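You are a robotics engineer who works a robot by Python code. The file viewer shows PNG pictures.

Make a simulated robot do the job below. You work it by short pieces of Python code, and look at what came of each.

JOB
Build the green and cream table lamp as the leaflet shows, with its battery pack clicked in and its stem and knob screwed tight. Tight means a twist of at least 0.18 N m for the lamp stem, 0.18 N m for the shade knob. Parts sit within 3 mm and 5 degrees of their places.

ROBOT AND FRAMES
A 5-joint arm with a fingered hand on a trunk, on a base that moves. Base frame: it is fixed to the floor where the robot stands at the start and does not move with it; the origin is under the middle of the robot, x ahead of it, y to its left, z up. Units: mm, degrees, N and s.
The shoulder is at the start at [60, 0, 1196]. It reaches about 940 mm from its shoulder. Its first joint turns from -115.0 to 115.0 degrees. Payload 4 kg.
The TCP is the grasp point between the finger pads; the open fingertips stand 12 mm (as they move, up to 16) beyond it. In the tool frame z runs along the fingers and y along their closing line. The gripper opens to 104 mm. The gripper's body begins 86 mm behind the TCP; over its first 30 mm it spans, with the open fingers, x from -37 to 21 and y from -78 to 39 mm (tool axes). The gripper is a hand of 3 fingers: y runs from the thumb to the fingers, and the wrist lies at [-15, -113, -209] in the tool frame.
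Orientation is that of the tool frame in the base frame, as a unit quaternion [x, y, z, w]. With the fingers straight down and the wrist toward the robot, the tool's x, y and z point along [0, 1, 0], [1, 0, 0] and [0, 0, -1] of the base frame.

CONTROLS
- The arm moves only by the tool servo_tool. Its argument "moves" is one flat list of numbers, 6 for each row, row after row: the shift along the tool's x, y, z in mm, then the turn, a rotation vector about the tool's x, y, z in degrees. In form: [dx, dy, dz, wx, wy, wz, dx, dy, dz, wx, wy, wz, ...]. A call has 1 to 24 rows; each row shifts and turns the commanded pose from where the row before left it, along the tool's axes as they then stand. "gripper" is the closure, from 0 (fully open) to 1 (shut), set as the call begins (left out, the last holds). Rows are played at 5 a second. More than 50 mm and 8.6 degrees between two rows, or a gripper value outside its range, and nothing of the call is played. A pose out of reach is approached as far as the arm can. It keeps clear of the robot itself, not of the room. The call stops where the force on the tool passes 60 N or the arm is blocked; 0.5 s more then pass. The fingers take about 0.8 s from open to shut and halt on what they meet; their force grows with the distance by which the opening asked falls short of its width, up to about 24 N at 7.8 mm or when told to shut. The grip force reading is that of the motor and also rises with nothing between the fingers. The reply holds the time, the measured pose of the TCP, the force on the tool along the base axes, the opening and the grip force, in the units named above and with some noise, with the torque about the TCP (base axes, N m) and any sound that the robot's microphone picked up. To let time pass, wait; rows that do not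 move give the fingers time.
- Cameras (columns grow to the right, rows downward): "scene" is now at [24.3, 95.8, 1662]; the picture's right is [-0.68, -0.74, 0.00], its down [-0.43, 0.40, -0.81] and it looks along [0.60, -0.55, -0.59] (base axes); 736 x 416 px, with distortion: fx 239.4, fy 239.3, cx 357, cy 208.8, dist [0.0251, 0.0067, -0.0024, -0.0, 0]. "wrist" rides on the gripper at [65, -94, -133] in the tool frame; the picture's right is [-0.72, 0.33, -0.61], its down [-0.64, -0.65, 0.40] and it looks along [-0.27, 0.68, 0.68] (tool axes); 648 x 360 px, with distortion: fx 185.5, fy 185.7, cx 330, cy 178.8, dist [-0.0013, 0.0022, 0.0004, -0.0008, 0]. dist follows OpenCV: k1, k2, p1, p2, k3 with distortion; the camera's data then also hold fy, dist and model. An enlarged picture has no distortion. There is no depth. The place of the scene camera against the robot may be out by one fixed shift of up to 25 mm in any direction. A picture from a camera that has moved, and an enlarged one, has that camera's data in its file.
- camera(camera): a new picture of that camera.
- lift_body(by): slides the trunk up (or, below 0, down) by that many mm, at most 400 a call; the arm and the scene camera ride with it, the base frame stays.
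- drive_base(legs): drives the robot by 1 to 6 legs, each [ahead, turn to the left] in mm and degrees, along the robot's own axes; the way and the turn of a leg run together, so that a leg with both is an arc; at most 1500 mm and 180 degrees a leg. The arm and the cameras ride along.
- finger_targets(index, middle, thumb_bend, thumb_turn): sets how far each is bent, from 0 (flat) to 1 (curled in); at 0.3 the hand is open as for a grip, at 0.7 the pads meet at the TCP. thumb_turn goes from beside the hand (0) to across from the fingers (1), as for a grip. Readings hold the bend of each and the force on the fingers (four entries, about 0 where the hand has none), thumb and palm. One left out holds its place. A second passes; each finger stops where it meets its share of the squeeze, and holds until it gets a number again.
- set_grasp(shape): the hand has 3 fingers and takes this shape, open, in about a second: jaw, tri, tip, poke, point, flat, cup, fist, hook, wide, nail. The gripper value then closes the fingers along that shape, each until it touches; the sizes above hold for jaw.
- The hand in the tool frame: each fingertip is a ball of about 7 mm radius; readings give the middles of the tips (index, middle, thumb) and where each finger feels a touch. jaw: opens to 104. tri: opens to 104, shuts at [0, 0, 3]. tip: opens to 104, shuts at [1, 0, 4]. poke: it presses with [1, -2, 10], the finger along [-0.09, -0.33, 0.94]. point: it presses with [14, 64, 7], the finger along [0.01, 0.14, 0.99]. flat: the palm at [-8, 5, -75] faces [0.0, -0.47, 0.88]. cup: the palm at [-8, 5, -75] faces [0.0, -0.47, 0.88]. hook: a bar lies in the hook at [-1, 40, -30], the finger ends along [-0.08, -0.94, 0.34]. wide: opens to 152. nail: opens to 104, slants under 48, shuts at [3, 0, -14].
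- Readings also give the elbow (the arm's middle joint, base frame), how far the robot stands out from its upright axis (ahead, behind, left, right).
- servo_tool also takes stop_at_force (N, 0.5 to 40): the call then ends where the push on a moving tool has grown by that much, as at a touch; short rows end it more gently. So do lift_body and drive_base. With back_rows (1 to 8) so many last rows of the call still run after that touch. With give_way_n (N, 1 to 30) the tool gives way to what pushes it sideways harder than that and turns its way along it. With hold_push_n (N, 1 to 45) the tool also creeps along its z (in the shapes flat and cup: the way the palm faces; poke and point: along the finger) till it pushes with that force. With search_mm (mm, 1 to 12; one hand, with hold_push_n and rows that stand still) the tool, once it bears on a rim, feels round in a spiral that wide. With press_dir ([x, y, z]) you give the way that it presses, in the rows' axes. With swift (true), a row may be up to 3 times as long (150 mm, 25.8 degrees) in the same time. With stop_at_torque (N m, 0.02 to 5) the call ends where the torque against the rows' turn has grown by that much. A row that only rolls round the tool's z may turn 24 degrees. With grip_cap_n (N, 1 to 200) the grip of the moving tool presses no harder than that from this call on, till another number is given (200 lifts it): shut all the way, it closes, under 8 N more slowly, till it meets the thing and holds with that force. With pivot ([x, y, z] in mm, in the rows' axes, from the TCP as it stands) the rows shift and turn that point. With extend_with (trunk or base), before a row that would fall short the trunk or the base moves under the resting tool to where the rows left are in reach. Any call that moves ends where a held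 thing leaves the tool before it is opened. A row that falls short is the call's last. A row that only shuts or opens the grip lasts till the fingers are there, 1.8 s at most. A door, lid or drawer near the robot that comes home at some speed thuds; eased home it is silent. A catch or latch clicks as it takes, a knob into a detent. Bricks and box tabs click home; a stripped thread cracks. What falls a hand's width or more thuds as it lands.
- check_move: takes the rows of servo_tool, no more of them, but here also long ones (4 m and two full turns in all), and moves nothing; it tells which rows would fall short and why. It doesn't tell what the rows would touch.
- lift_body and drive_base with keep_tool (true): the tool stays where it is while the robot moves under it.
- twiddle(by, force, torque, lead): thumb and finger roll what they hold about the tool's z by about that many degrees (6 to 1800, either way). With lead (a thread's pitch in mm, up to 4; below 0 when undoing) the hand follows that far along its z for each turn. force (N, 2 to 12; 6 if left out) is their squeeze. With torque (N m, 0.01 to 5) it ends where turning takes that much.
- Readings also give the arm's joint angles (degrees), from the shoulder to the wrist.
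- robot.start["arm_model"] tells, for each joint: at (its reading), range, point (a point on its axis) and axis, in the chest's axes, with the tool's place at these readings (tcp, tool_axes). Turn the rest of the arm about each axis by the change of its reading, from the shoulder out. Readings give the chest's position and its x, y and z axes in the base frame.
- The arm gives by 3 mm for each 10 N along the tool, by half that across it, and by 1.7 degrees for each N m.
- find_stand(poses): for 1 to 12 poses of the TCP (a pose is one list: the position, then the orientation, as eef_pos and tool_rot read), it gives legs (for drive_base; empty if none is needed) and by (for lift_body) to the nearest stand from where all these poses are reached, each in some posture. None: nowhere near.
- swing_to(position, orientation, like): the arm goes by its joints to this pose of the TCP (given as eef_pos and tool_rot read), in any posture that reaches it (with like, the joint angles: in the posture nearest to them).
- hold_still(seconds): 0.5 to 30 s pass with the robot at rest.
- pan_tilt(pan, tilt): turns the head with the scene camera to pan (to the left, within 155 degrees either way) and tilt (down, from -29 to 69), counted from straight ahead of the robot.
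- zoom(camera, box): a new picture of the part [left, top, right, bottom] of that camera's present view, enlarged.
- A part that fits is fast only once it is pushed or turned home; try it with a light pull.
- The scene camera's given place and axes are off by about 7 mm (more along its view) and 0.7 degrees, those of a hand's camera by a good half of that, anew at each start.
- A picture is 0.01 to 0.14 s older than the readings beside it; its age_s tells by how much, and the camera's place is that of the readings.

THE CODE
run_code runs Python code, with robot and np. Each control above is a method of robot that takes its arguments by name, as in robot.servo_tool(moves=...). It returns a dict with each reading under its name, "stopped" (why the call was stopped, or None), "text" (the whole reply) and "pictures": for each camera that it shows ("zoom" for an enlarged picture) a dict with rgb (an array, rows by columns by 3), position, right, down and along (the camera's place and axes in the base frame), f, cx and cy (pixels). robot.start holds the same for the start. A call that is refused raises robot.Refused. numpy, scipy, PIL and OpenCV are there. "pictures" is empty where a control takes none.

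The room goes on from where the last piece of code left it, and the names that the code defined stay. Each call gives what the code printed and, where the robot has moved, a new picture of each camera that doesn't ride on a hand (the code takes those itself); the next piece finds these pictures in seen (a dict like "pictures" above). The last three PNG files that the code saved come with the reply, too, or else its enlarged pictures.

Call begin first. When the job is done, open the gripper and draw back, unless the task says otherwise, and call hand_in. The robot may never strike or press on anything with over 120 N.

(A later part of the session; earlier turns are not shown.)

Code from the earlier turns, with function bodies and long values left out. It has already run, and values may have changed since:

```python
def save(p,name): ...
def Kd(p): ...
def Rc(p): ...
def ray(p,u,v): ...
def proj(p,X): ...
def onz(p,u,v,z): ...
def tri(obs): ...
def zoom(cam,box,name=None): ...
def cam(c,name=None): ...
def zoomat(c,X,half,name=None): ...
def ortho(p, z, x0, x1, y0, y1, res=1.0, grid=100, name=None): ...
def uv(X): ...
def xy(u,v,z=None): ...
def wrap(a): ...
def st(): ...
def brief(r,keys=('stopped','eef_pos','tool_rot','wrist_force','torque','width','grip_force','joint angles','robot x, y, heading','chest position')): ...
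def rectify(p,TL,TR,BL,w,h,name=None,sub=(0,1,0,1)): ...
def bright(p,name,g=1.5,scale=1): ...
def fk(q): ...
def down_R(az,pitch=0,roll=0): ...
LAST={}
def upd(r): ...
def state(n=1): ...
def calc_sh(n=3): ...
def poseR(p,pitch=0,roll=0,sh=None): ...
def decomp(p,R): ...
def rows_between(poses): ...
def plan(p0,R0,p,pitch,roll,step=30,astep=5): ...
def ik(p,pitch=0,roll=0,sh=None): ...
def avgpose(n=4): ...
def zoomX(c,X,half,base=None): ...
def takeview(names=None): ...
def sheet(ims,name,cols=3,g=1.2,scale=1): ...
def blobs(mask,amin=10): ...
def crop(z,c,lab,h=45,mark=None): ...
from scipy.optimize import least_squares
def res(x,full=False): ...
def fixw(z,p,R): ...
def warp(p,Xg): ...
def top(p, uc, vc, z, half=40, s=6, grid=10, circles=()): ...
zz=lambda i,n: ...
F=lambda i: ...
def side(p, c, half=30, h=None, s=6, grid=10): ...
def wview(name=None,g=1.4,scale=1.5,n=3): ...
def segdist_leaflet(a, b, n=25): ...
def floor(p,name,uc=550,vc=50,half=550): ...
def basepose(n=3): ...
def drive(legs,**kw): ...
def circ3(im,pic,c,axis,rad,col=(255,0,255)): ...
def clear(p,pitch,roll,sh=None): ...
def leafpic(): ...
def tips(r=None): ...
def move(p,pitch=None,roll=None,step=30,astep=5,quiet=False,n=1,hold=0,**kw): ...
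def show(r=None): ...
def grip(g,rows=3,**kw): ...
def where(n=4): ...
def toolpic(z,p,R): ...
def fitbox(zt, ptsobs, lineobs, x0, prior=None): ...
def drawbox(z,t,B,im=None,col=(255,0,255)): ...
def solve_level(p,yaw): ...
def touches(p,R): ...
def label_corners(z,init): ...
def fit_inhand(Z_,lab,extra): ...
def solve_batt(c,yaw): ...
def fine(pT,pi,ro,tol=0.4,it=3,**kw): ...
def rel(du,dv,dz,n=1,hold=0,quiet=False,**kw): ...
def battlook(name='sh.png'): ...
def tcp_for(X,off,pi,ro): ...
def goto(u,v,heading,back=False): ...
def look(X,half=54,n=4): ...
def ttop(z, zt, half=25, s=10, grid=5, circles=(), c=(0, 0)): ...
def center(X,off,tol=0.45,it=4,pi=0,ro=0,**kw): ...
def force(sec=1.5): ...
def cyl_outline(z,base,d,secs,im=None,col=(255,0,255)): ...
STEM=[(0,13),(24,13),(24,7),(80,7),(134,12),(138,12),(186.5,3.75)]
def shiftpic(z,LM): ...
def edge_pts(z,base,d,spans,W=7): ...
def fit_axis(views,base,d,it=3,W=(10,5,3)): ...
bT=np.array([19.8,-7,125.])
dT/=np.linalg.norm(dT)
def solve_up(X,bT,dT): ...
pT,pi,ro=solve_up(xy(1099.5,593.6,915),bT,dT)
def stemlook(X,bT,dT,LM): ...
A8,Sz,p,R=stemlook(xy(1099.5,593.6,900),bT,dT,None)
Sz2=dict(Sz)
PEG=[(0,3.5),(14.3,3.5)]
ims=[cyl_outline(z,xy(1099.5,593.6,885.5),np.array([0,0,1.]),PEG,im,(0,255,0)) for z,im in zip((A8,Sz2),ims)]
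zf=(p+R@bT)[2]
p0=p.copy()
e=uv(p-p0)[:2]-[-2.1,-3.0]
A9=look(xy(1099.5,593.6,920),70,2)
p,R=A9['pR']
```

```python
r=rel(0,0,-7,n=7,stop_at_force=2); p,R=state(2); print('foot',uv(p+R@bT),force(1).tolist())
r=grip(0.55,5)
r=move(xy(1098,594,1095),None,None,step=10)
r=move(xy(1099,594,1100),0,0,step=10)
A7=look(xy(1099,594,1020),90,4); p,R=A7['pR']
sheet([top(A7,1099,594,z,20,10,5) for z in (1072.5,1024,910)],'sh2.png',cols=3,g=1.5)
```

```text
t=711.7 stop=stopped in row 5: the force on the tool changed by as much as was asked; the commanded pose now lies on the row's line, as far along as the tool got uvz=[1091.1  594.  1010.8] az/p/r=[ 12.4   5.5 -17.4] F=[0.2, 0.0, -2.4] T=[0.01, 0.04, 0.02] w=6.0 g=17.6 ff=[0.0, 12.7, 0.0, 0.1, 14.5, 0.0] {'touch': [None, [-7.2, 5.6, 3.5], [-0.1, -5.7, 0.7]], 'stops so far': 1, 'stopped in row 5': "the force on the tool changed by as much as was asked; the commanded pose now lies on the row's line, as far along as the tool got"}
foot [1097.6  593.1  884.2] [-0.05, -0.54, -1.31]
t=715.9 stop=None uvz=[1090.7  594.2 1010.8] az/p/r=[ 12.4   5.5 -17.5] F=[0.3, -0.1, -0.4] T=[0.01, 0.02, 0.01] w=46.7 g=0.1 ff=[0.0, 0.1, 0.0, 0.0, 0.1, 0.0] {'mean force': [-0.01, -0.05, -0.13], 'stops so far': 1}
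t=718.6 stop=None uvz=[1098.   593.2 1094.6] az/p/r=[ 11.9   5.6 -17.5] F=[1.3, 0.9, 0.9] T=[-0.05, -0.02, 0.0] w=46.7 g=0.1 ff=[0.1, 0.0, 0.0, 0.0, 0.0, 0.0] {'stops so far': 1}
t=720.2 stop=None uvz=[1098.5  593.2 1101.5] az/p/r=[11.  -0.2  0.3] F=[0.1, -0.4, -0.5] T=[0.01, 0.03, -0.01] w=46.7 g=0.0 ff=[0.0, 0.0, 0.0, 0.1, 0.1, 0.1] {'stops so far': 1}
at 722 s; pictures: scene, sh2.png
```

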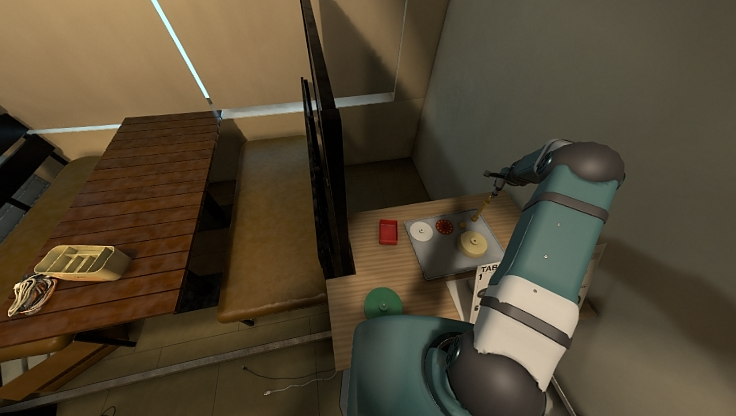

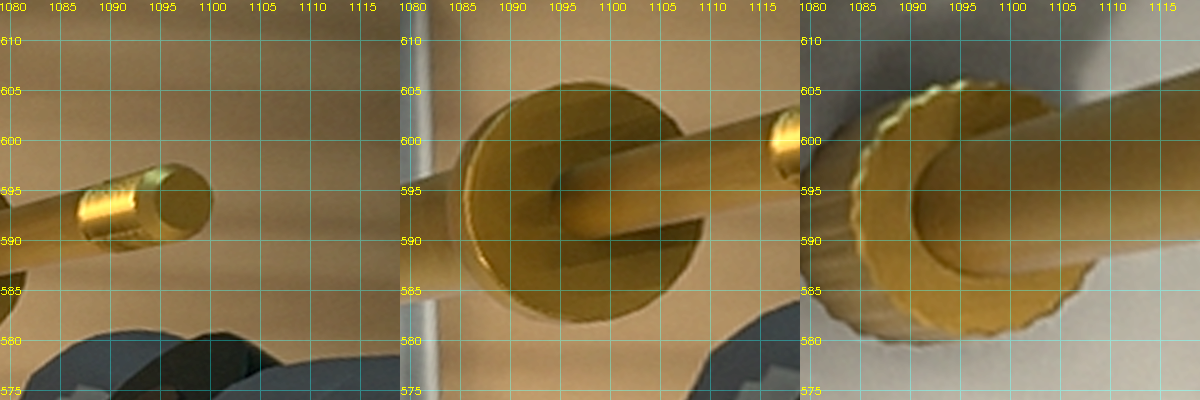

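```python
offs=np.array([-2.6,0,0])
r=move(tcp_for(xy(1097.2,594.3,1050),offs,0,0),0,0,step=10,n=3)
r=move(tcp_for(xy(1097.2,594.3,1025),offs,0,0),0,0,step=4,n=3,stop_at_force=1.5)
A3=look(xy(1098,594,1000),100); p,R=A3['pR']; print(uv(p),LAST['fingertips'])
sheet([ttop(A3,p[2]-1023.8,15,12),ttop(A3,p[2]-910,15,12),A3],'sh.png',cols=3,g=1.5)
```

```text
t=725.3 stop=None uvz=[1096.9  596.9 1048.4] az/p/r=[11.3  0.   0.3] F=[0.4, 0.6, 0.0] T=[0.01, 0.0, -0.01] w=46.7 g=0.1 ff=[0.0, 0.0, 0.0, 0.0, 0.1, 0.0] {'stops so far': 1}
t=728.4 stop=None uvz=[1094.9  595.4 1025.8] az/p/r=[11.3  0.2 -0.1] F=[0.5, 0.2, 0.3] T=[0.02, -0.01, 0.02] w=46.7 g=0.0 ff=[0.1, 0.0, 0.0, 0.0, 0.1, 0.0] {'stops so far': 1}
[1094.9  595.4 1026.1] [[6.0, 29.4, 3.8], [-10.5, 31.4, 4.1], [0.8, -31.9, 3.0]]
at 730 s; pictures: scene, sh.png
```

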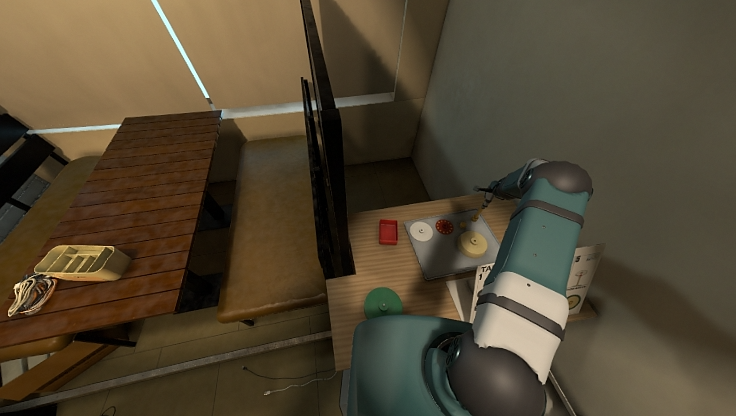

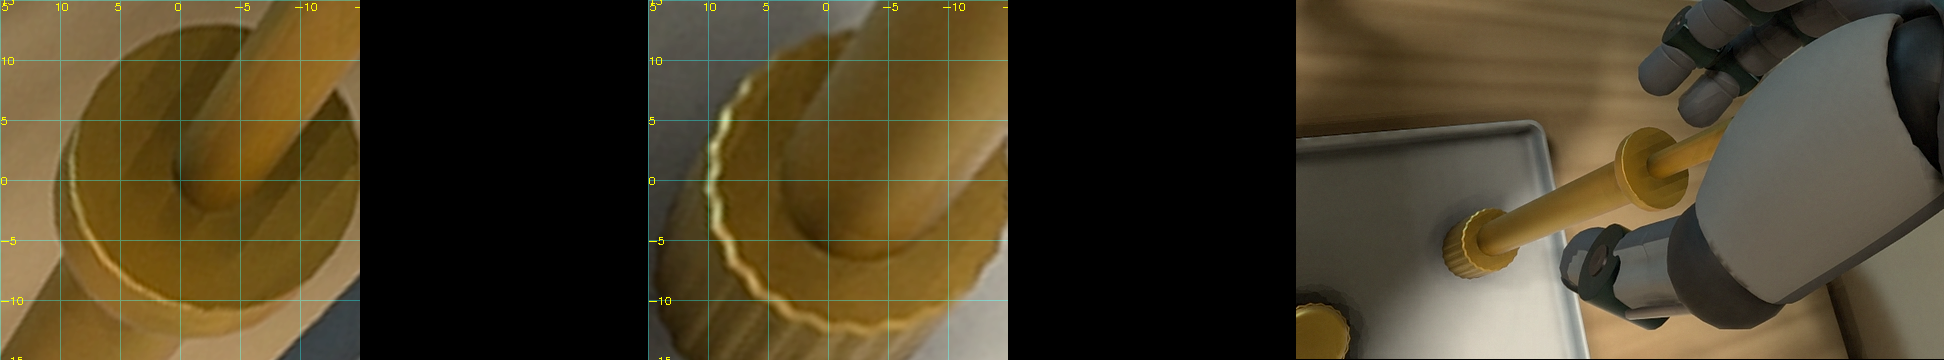

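```python
r=upd(robot.servo_tool(moves=[-2.0,0.7,1.0,0,0,0]))
A3=look(xy(1098,594,1000),100,3); p,R=A3['pR']; print(uv(p))
r=grip(1.0,8,grip_cap_n=7); print(r['fingertips'])
r=grip(1.0,5,grip_cap_n=9); print(r['fingertips'],force().tolist(),LAST['torque'])
A4=look(xy(1098,594,1000),100,1)
sheet([ttop(A,z,15,12) for A in (A3,A4) for z in (p[2]-1023.8,p[2]-910)],'sh.png',cols=4,g=1.5); bright(A4,'z.png',1.5,1.3)
```

```text
[1095.4  595.5 1024.4]
t=735.7 stop=None uvz=[1095.4  595.6 1024.5] az/p/r=[11.3  0.2 -0.2] F=[-0.1, 0.6, 0.0] T=[-0.02, -0.04, 0.03] w=17.0 g=4.1 ff=[2.2, 2.0, 0.1, 0.1, 3.9, 0.0] {'mean force': [-0.04, -0.01, 0.12], 'touch': [[2.9, 11.9, 4.0], [-8.8, 11.8, 3.7], [-0.9, -10.0, 2.4]], 'stops so far': 1}
[[6.3, 15.7, 4.5], [-11.7, 16.6, 3.6], [-0.1, -15.8, 3.2]]
t=736.8 stop=None uvz=[1095.4  595.6 1024.3] az/p/r=[11.3  0.2 -0. ] F=[0.0, -0.1, -0.3] T=[0.02, -0.02, 0.01] w=17.9 g=6.2 ff=[2.8, 2.7, 0.0, 0.0, 5.1, 0.0] {'mean force': [-0.2, -0.23, 0.2], 'touch': [[3.3, 11.0, 4.1], [-8.9, 12.0, 4.4], [-0.8, -10.3, 3.6]], 'stops so far': 1}
[[6.5, 15.2, 3.7], [-11.7, 16.6, 3.6], [-0.1, -15.8, 3.2]] [-0.05, 0.09, -0.16] [-0.02, -0.04, 0.0]
at 739 s; pictures: scene, sh.png, z.png
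```

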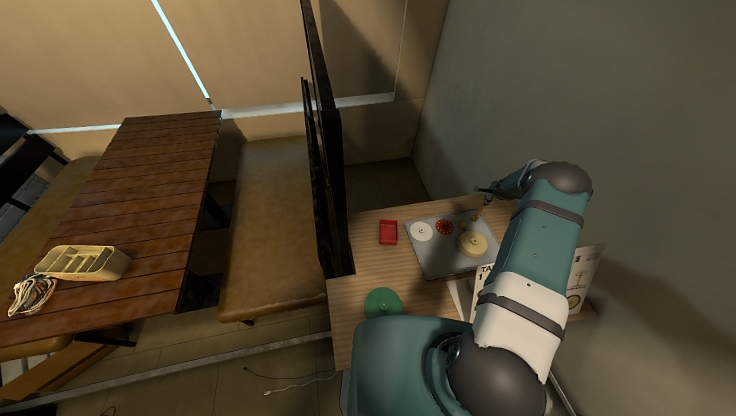

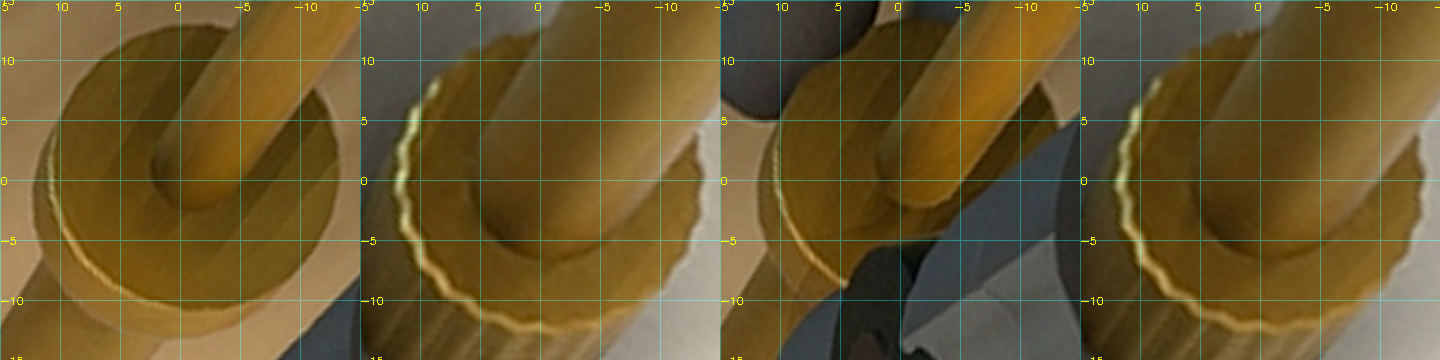

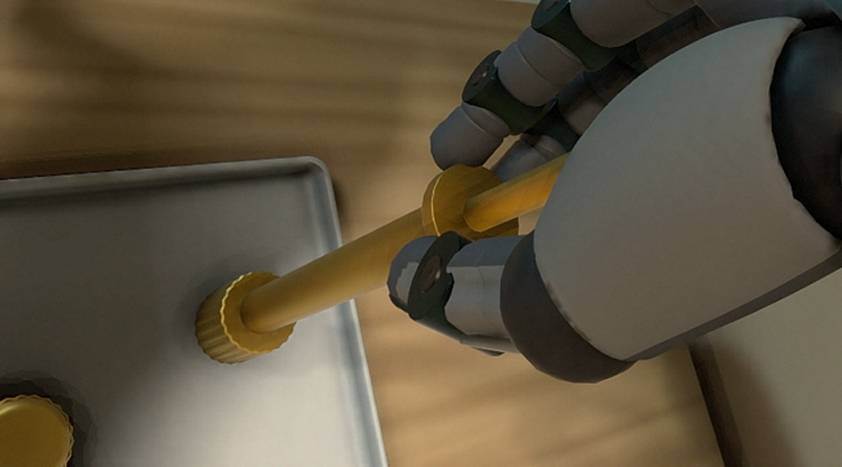

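```python
r=grip(1.0,10,grip_cap_n=10); print(r['fingertips'])
r=rel(0,0,8,n=4); print(force().tolist(),LAST['torque'],LAST['fingertips'],LAST['touch'])
A5=look(xy(1098,594,1008),100,1)
ok=all(t is not None for t in LAST['touch']) and abs(LAST['mean force'][2])>1.0
if ok:
    r=rel(0,0,11,n=4); print(force().tolist(),LAST['torque'],LAST['fingertips'],LAST['touch'])
A6=look(xy(1098,594,1018),100,1)
sheet([ttop(A,z,15,12) for A in (A5,A6) for z in (0.6,114.4)],'sh.png',cols=4,g=1.5); bright(A6,'z.png',1.5,1.3)
```

```text
t=740.9 stop=None uvz=[1095.4  595.5 1024.2] az/p/r=[11.3  0.2 -0. ] F=[-0.6, -0.5, 0.3] T=[-0.01, 0.03, 0.0] w=18.7 g=7.4 ff=[3.1, 2.6, 0.0, 0.1, 5.8, 0.1] {'mean force': [-0.19, 0.13, 0.1], 'touch': [[3.5, 11.3, 3.4], [-9.0, 12.5, 3.4], [-0.7, -10.4, 3.1]], 'stops so far': 1}
[[6.9, 14.5, 3.1], [-11.7, 16.6, 3.6], [-0.1, -15.8, 3.2]]
t=742.7 stop=None uvz=[1097.8  595.5 1030.5] az/p/r=[11.1  0.2 -0.2] F=[0.2, 0.3, -2.2] T=[0.02, -0.01, 0.0] w=17.9 g=9.8 ff=[3.8, 3.2, 0.0, 0.1, 6.5, 0.0] {'touch': [[3.8, 11.1, 4.2], [-8.7, 12.1, 3.2], [-1.0, -10.7, 3.6]], 'stops so far': 1}
[-0.06, -0.28, -1.49] [-0.04, 0.04, 0.02] [[6.2, 15.2, 4.2], [-11.5, 17.1, 1.9], [-0.1, -15.8, 3.2]] [[2.7, 11.2, 3.8], [-8.1, 12.3, 3.1], [-1.0, -10.2, 2.7]]
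t=746.3 stop=None uvz=[1095.8  595.2 1042.8] az/p/r=[11.3  0.2 -0.1] F=[-0.2, -0.4, -2.3] T=[0.0, -0.02, 0.0] w=17.1 g=10.0 ff=[4.8, 3.6, 0.1, 0.0, 7.9, 0.1] {'touch': [[2.4, 11.8, 4.2], [-9.1, 12.1, 3.0], [-1.1, -9.7, 3.1]], 'stops so far': 1}
[-0.16, 0.01, -1.6] [-0.02, 0.03, 0.01] [[6.2, 15.2, 4.2], [-11.5, 17.1, 1.9], [-0.1, -15.8, 3.2]] [[2.9, 11.0, 3.9], [-9.1, 12.0, 3.0], [-1.5, -9.5, 3.1]]
at 748 s; pictures: scene, sh.png, z.png
```

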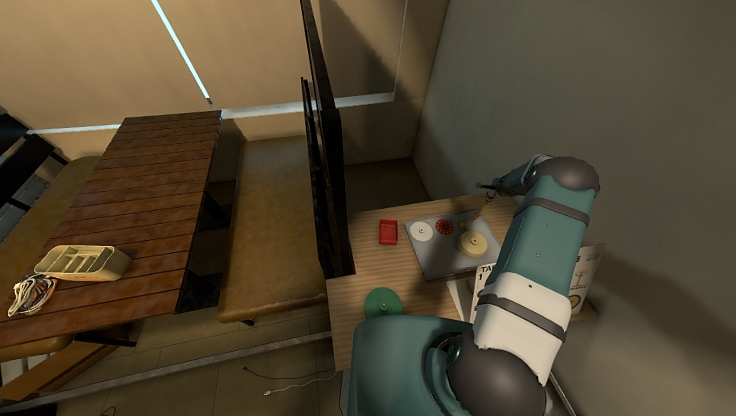

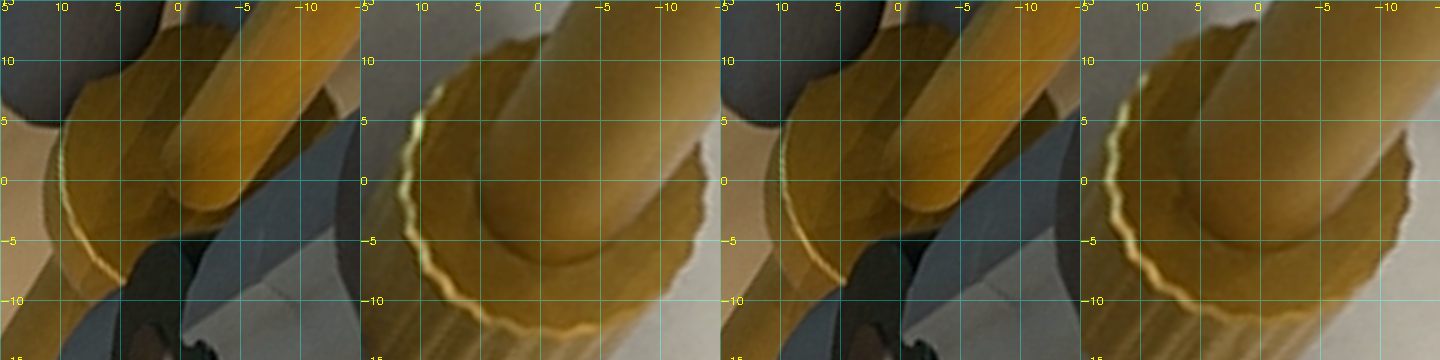

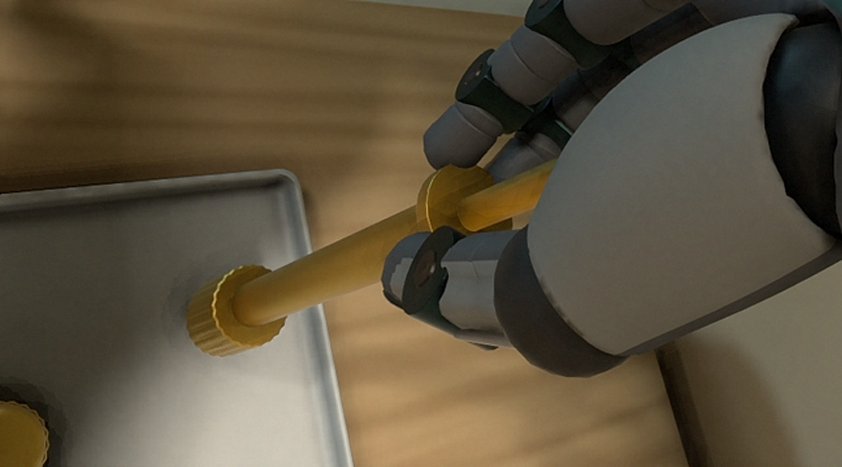

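```python
r=move(xy(1096,595,1130),0,0,step=10)
print([round(clear(xy(1096+(720-1096)*s,595+(510-595)*s,1130),0,0)) for s in np.linspace(0,1,6)])
r=move(xy(720,510,1130),0,0,step=14,astep=2.5)
if all(t is not None for t in LAST['touch']):
    c,h=drive([[-95,0]]); c,h=drive([[-95,0]]); show()
A6=look(np.array(LAST['eef_pos'])-[0,0,60],100,2)
sheet([ttop(A6,0.6,15,12),ttop(A6,114.4,15,12),A6],'sh.png',cols=3,g=1.5)
robot.pan_tilt(pan=25,tilt=60);
```

```text
t=751.0 stop=None uvz=[1096.3  595.9 1130.5] az/p/r=[11.3  0.2 -0.1] F=[0.1, 1.3, -2.1] T=[0.04, 0.03, -0.03] w=17.1 g=9.7 ff=[4.7, 3.7, 0.0, 0.0, 7.8, 0.1] {'touch': [[1.9, 10.3, 4.3], [-8.4, 11.8, 2.9], [-1.3, -10.0, 2.9]], 'stops so far': 1}
[221, 204, 188, 172, 167, 183]
t=758.0 stop=None uvz=[ 721.8  506.8 1130.8] az/p/r=[40.6 -0.5 -0.4] F=[-0.1, 0.2, -1.7] T=[0.01, -0.01, 0.04] w=16.5 g=10.1 ff=[3.4, 4.8, 0.1, 0.0, 7.7, 0.0] {'touch': [[3.2, 9.6, 2.7], [-10.4, 11.7, 3.9], [-1.5, -9.5, 3.3]], 'stops so far': 1}
drive None 1.2s [ 595.4  -82.3 1413.2] 74.2 sh [ 611.7  -24.6 1413.2] {'touch': [[3.2, 9.8, 3.0], [-10.5, 12.5, 3.7], [-2.2, -10.1, 3.4]], 'stops so far': 1}
drive None 1.3s [ 569.2 -172.6 1413.4] 74.2 sh [ 585.6 -114.9 1413.4] {'touch': [[2.8, 10.4, 3.1], [-10.4, 12.6, 4.0], [-2.1, -10.0, 2.3]], 'stops so far': 1}
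t=763.5 stop=None uvz=[ 668.4  325.4 1130.2] az/p/r=[40.8 -0.4 -0.1] F=[0.1, -0.1, -0.9] T=[0.01, -0.02, -0.02] w=19.4 g=9.2 ff=[3.2, 6.4, 0.1, 0.1, 8.3, 0.0] {'mean force': [0.07, 0.03, -1.88], 'touch': [[3.3, 10.3, 2.7], [-9.1, 12.7, 3.3], [-2.3, -11.2, 3.3]], 'stops so far': 1}
at 766 s; pictures: scene, sh.png
```

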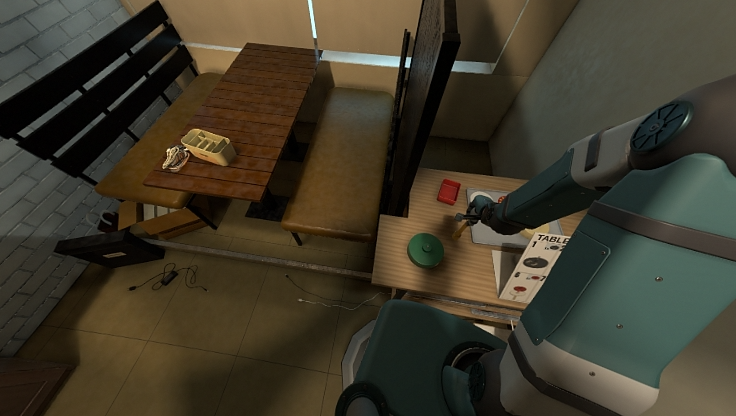

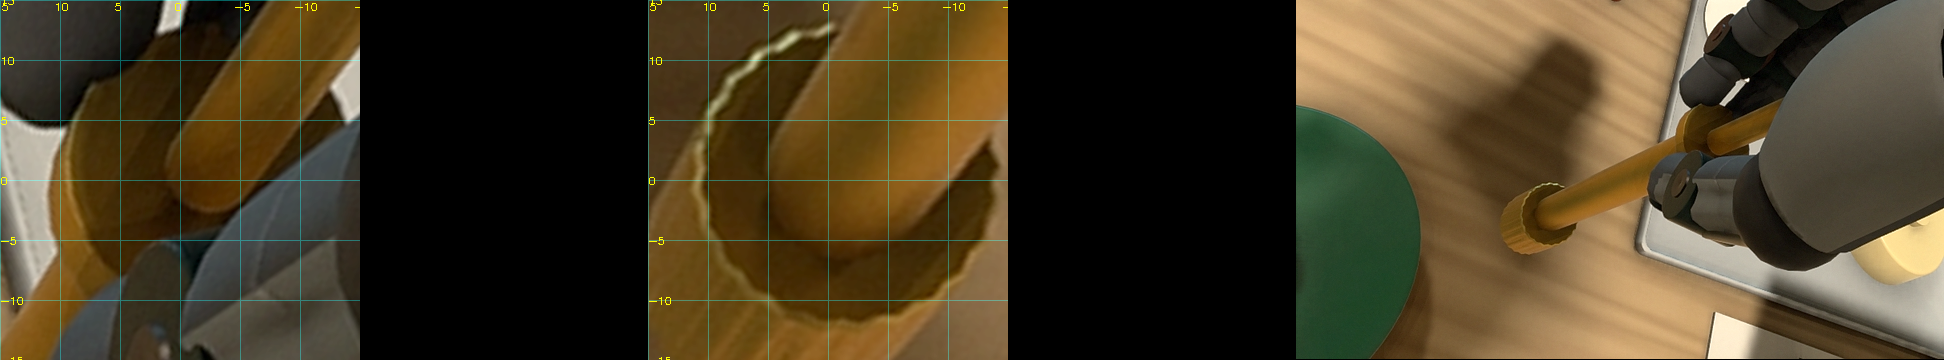

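```python
bT=np.array([-1.3,0.85,138.9])
r=move(tcp_for(xy(600,310,970),bT,0,0),0,0,step=10,astep=2.5)
A7=look(xy(585,295,950),54,4); p,R=A7['pR']; print('foot',uv(p+R@bT))
A8=look(p+R@[0,0,114],54,1)
sheet([top(A7,579,290,948.3,20,10,5),top(A7,579,290,940,20,10,5),ttop(A8,114.4,20,10),A7],'sh.png',cols=2,g=1.6)
```

```text
t=768.3 stop=None uvz=[ 599.2  310.9 1108.1] az/p/r=[49.7 -0.4  0.1] F=[-0.4, 0.7, -1.7] T=[0.02, -0.01, -0.02] w=18.4 g=10.1 ff=[2.8, 5.5, 0.0, 0.0, 7.6, 0.0] {'touch': [[3.8, 9.3, 2.6], [-10.5, 12.3, 2.3], [-1.5, -9.2, 3.5]], 'stops so far': 1}
foot [600.3 310.9 969.3]
at 771 s; pictures: scene, sh.png
```

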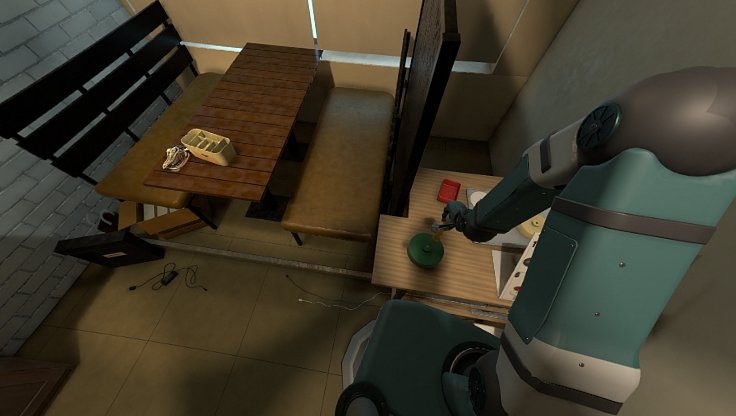

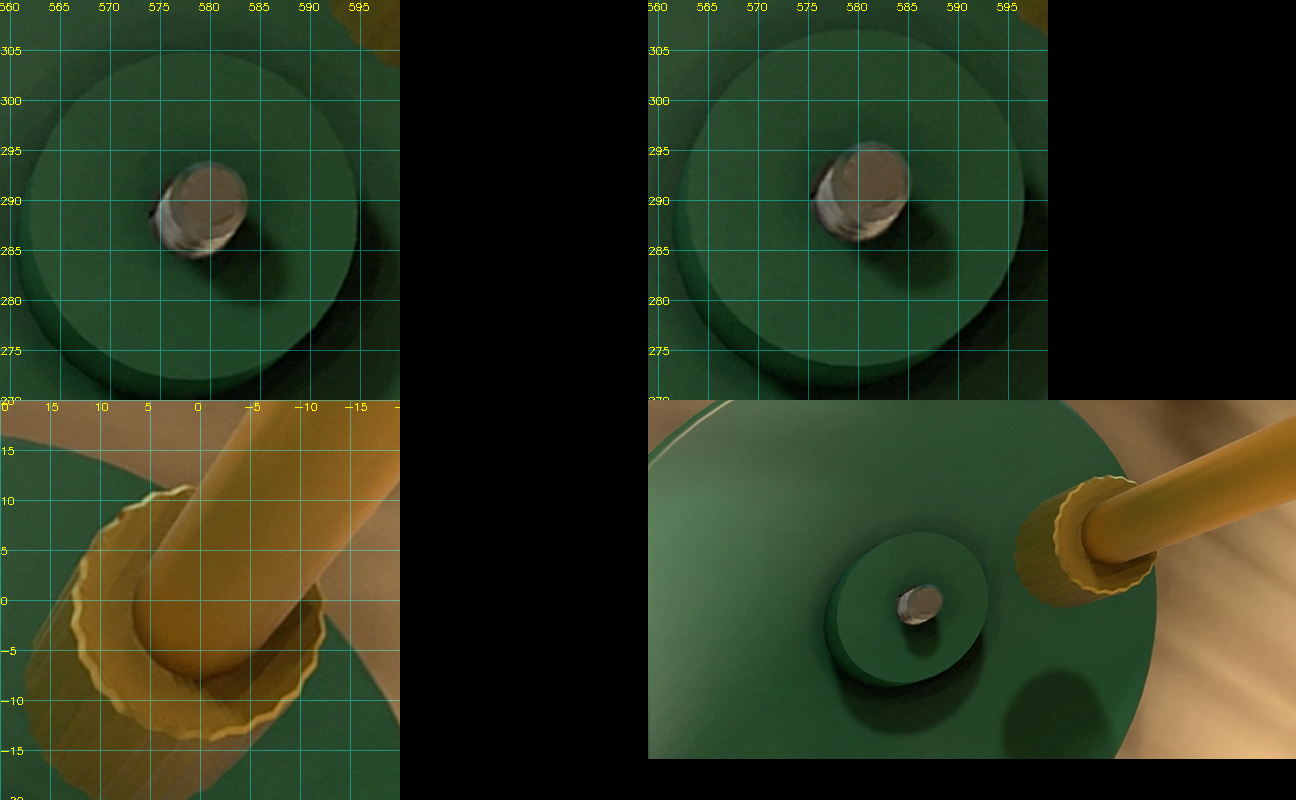

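```python
bT=np.array([0.2,-1.3,138.9])
r=move(tcp_for(xy(580,290.3,960),bT,0,0),0,0,step=4,n=3)
r=move(tcp_for(xy(580,290.3,952.5),bT,0,0),0,0,step=2,n=3,stop_at_force=1.5)
def nutlook(name='sh.png'):
    A=look(xy(580,290,965),54,4); p,R=A['pR']; zf=(p+R@bT)[2]; print('foot z',round(zf,1),uv(p),force(1).tolist(),LAST['torque'],LAST['finger forces'],LAST['fingertips'])
    S_=zoomX('scene',xy(580,290,990),40)
    sheet([top(A,580,290,940,22,10,5),top(A,580,290,zf,22,10,5),top(A,580,290,zf+24.5,22,10,5)],name,cols=3,g=1.8); sheet([A,S_],'sh2.png',cols=2,g=1.7,scale=1.2); return A
A=nutlook()
```

```text
t=774.4 stop=None uvz=[ 579.   289.8 1098.4] az/p/r=[52.4  0.1  0.1] F=[-0.8, 0.0, -1.2] T=[0.03, -0.01, 0.04] w=18.4 g=10.2 ff=[3.0, 5.3, 0.0, 0.0, 7.3, 0.0] {'touch': [[2.6, 9.6, 2.6], [-10.2, 11.5, 2.8], [-1.9, -9.9, 2.8]], 'stops so far': 1}
t=777.1 stop=None uvz=[ 580.   291.  1092.6] az/p/r=[52.2  0.3  0.1] F=[-0.6, 0.6, -1.9] T=[-0.05, 0.03, 0.0] w=18.3 g=9.9 ff=[2.8, 5.7, 0.0, 0.0, 7.4, 0.0] {'touch': [[2.7, 9.6, 2.9], [-9.0, 12.0, 3.3], [-2.0, -10.4, 3.0]], 'stops so far': 1}
foot z 953.8 [ 580.   290.8 1092.7] [0.02, 0.05, -1.58] [-0.01, 0.08, 0.01] [2.9, 5.5, 0.0, 0.0, 7.2, 0.1] [[6.3, 14.3, 3.3], [-11.2, 15.7, 2.8], [-0.3, -15.9, 3.3]]
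at 780 s; pictures: scene, sh.png, sh2.png
```

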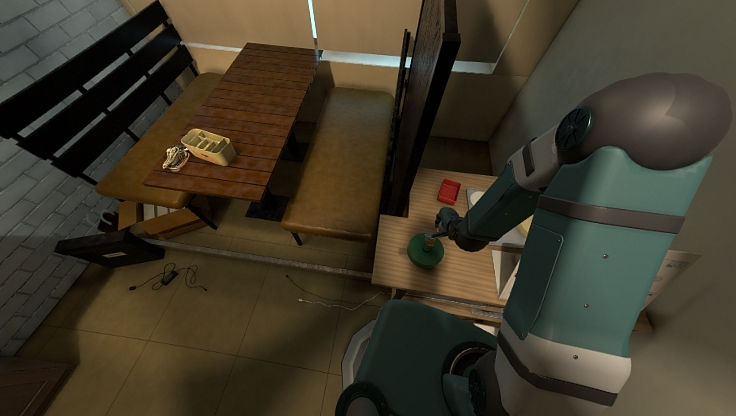

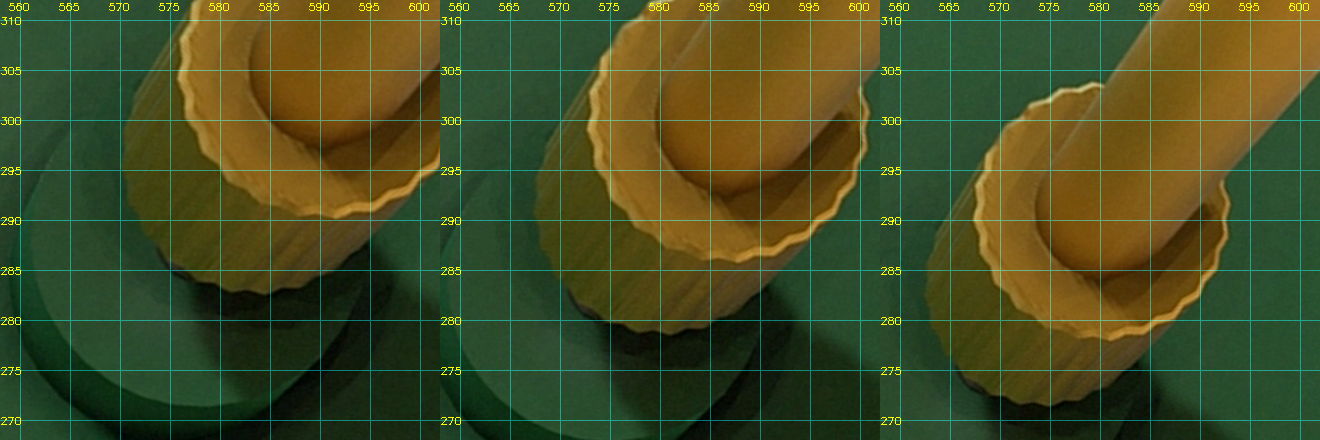

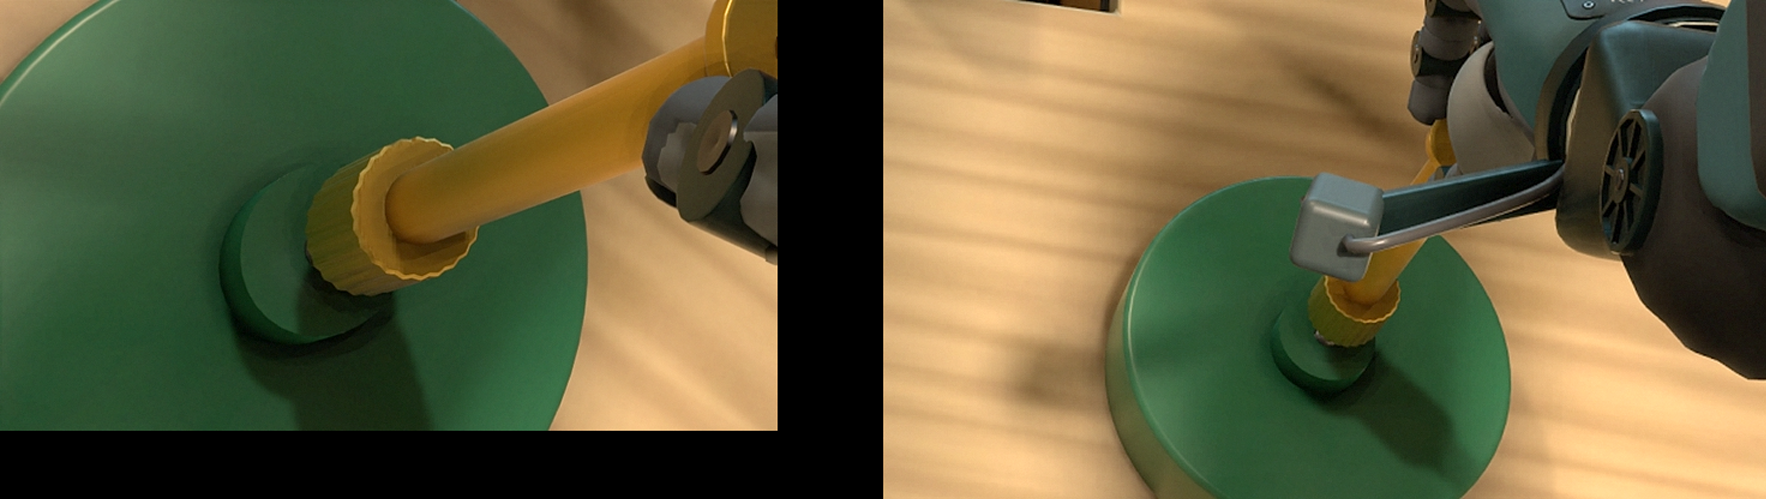

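```python
r=rel(-1.9,-2.7,-3,n=3,stop_at_force=1.5)
A=nutlook()
```

```text
t=781.6 stop=None uvz=[ 578.9  288.9 1088.6] az/p/r=[52.3  0.2  0.1] F=[-0.3, -1.4, -2.2] T=[0.0, 0.0, 0.01] w=18.3 g=10.3 ff=[2.9, 5.5, 0.1, 0.0, 7.3, 0.0] {'touch': [[2.9, 9.5, 3.6], [-9.6, 11.6, 2.5], [-1.8, -11.2, 2.7]], 'stops so far': 1}
foot z 949.7 [ 578.9  289.2 1088.6] [0.1, -0.12, -1.93] [0.02, 0.0, 0.0] [2.9, 5.6, 0.0, 0.0, 7.5, 0.0] [[6.3, 14.3, 3.3], [-11.2, 15.7, 2.8], [-0.3, -15.9, 3.3]]
at 785 s; pictures: scene, sh.png, sh2.png
```

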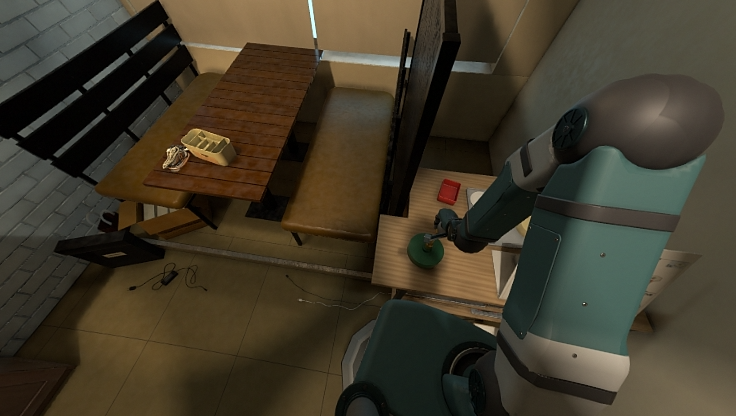

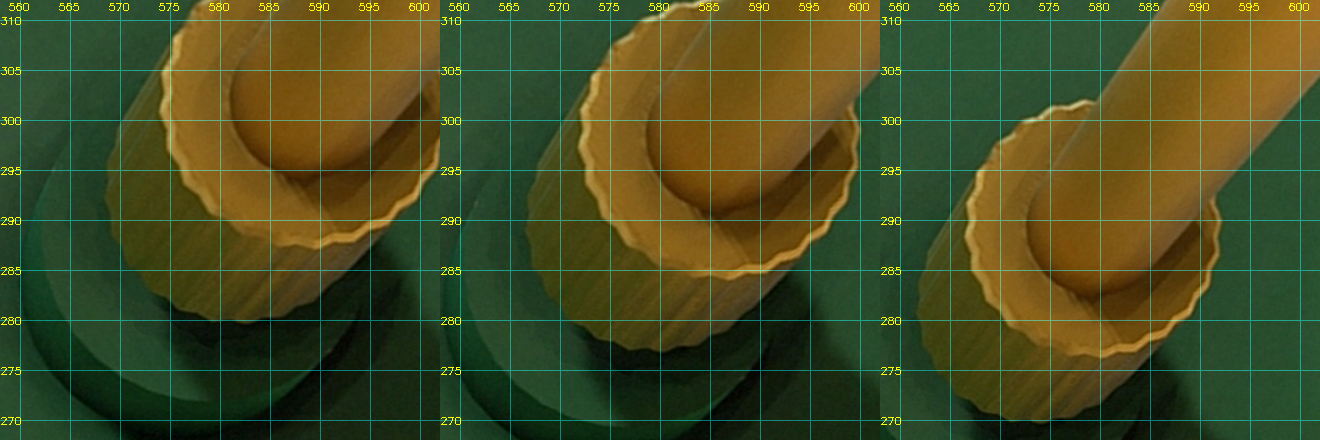

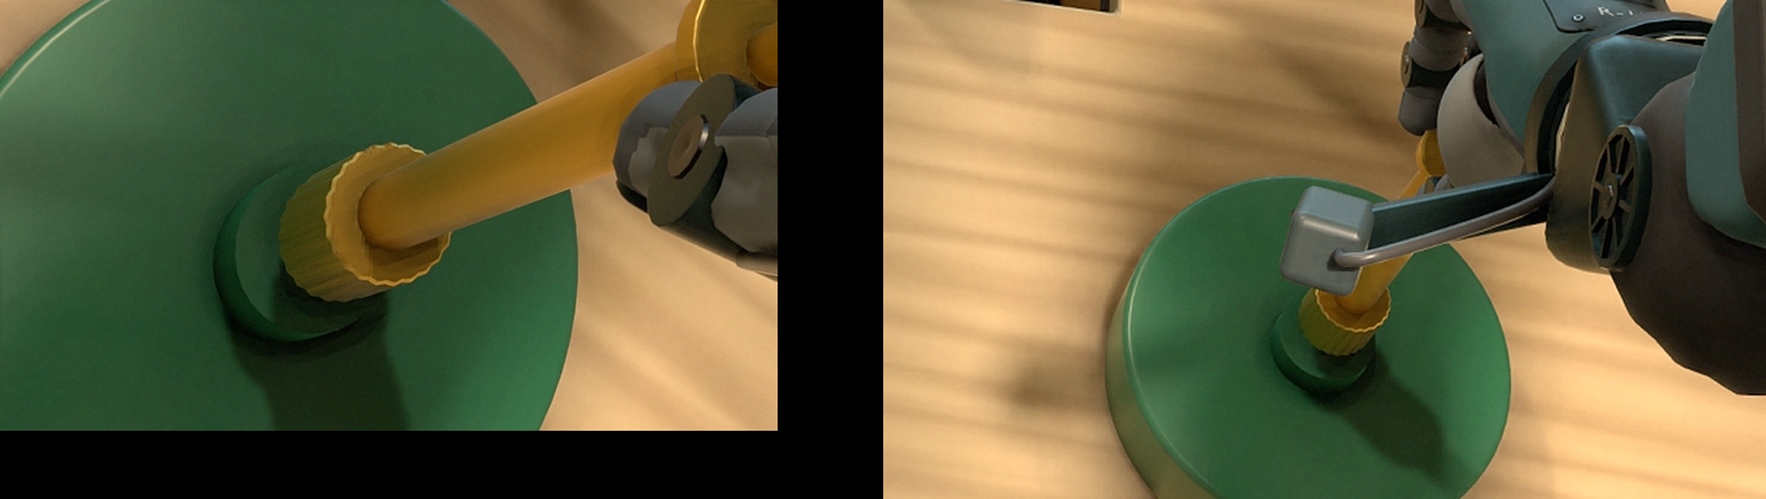

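```python
r=rel(0,-0.5,-10,n=10,stop_at_force=2.5)
A=nutlook()
```

```text
t=787.3 stop=stopped in row 8: the force on the tool changed by as much as was asked; the commanded pose now lies on the row's line, as far along as the tool got uvz=[ 576.9  288.8 1083.2] az/p/r=[52.7  0.2  0.3] F=[-1.3, 2.0, -2.3] T=[0.0, -0.02, 0.0] w=17.9 g=10.0 ff=[3.3, 5.3, 0.0, 0.0, 7.9, 0.0] {'touch': [[3.9, 9.4, 3.0], [-10.2, 11.5, 2.3], [-1.9, -11.2, 3.6]], 'stops so far': 1, 'stopped in row 8': "the force on the tool changed by as much as was asked; the commanded pose now lies on the row's line, as far along as the tool got"}
foot z 944.3 [ 577.4  288.9 1083.2] [-4.57, -0.5, -2.48] [-0.01, 0.0, 0.0] [3.8, 4.6, 0.0, 0.1, 8.3, 0.0] [[7.5, 14.1, 3.1], [-11.2, 15.7, 2.8], [-0.3, -15.9, 3.3]]
at 790 s; pictures: scene, sh.png, sh2.png
```

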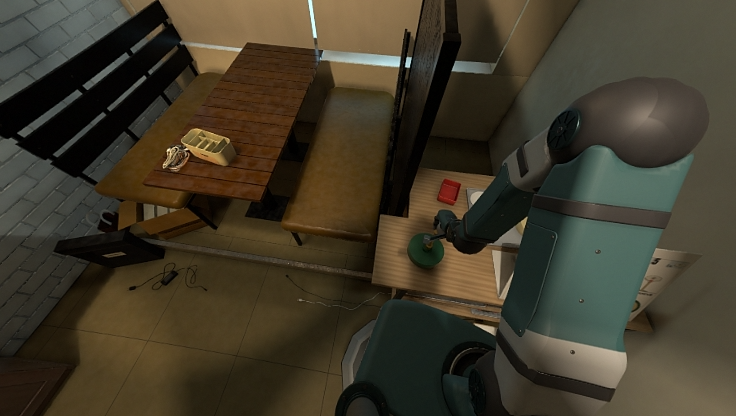

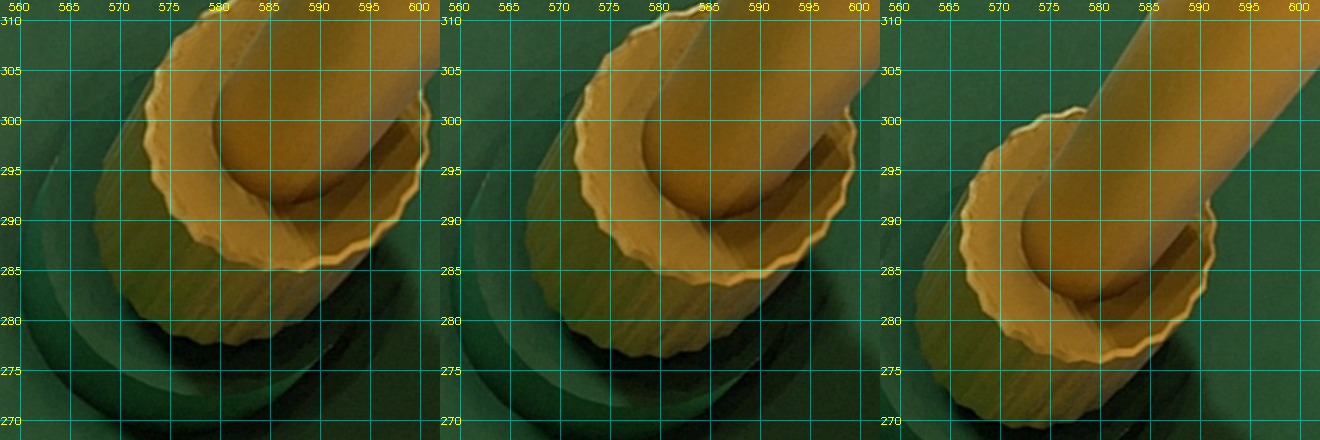

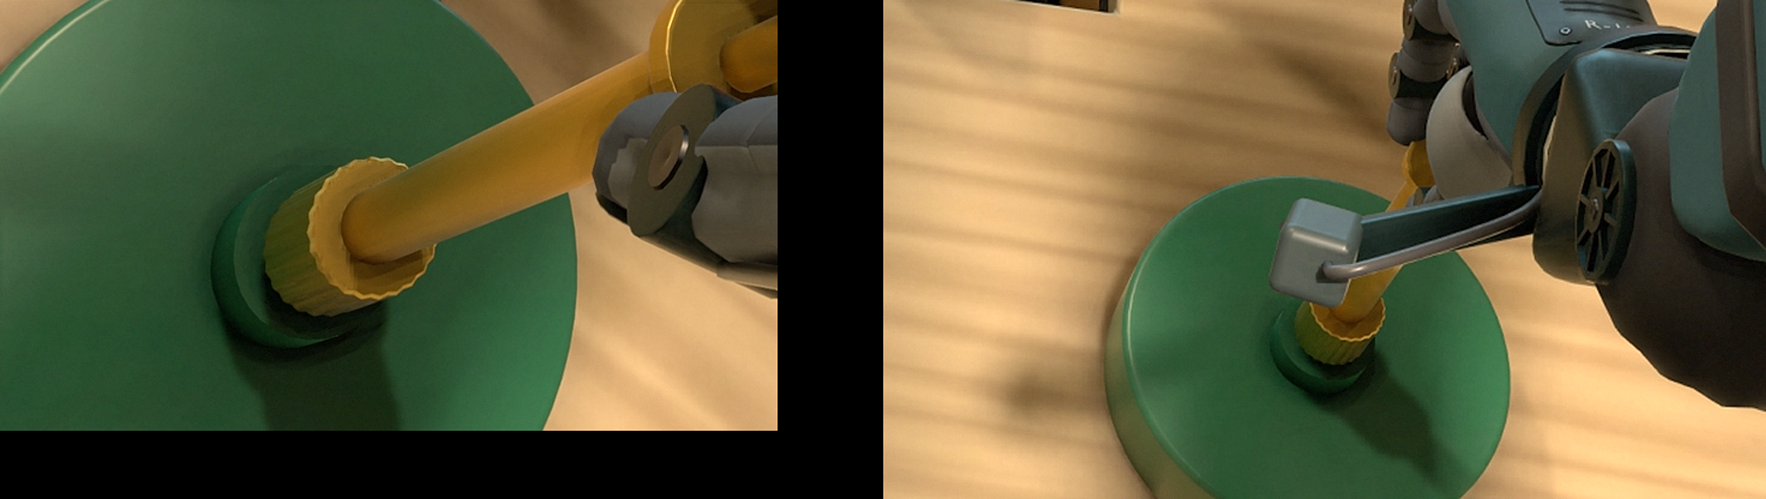

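```python
r=rel(-1.0,0,0,n=1); print(force(1).tolist())
r=grip(0.72,4); print(force(1).tolist(),LAST['fingertips'],LAST.get('touch'))
A=look(xy(578,289,1030),100,3); p,R=A['pR']
S_=zoomX('scene',xy(580,290,990),60)
sheet([top(A,578,289,940,22,10,5),top(A,578,289,968.8,22,10,5),top(A,578,289,1082.6,22,10,5)],'sh.png',cols=3,g=1.8); sheet([A,S_],'sh2.png',cols=2,g=1.7,scale=1.2)
```

```text
t=791.3 stop=None uvz=[ 577.2  289.  1083.3] az/p/r=[52.6  0.1  0.3] F=[-2.9, 1.8, -1.0] T=[0.02, 0.0, 0.06] w=17.9 g=9.5 ff=[3.4, 4.6, 0.1, 0.1, 7.5, 0.0] {'touch': [[3.8, 9.8, 2.9], [-9.3, 11.9, 2.0], [-2.4, -11.2, 3.4]], 'stops so far': 1}
[-3.03, -0.2, -2.35]
t=794.0 stop=None uvz=[ 579.1  289.4 1083.1] az/p/r=[52.3  0.2  0.1] F=[0.0, 0.0, 0.3] T=[0.01, -0.03, 0.03] w=28.8 g=0.0 ff=[0.1, 0.0, 0.0, 0.0, 0.0, 0.0] {'mean force': [-0.56, 0.38, -0.08], 'stops so far': 1}
[-0.12, 0.05, 0.18] [[6.5, 20.6, 4.5], [-10.9, 21.7, 3.9], [0.3, -21.9, 2.9]] None
at 797 s; pictures: scene, sh.png, sh2.png
```

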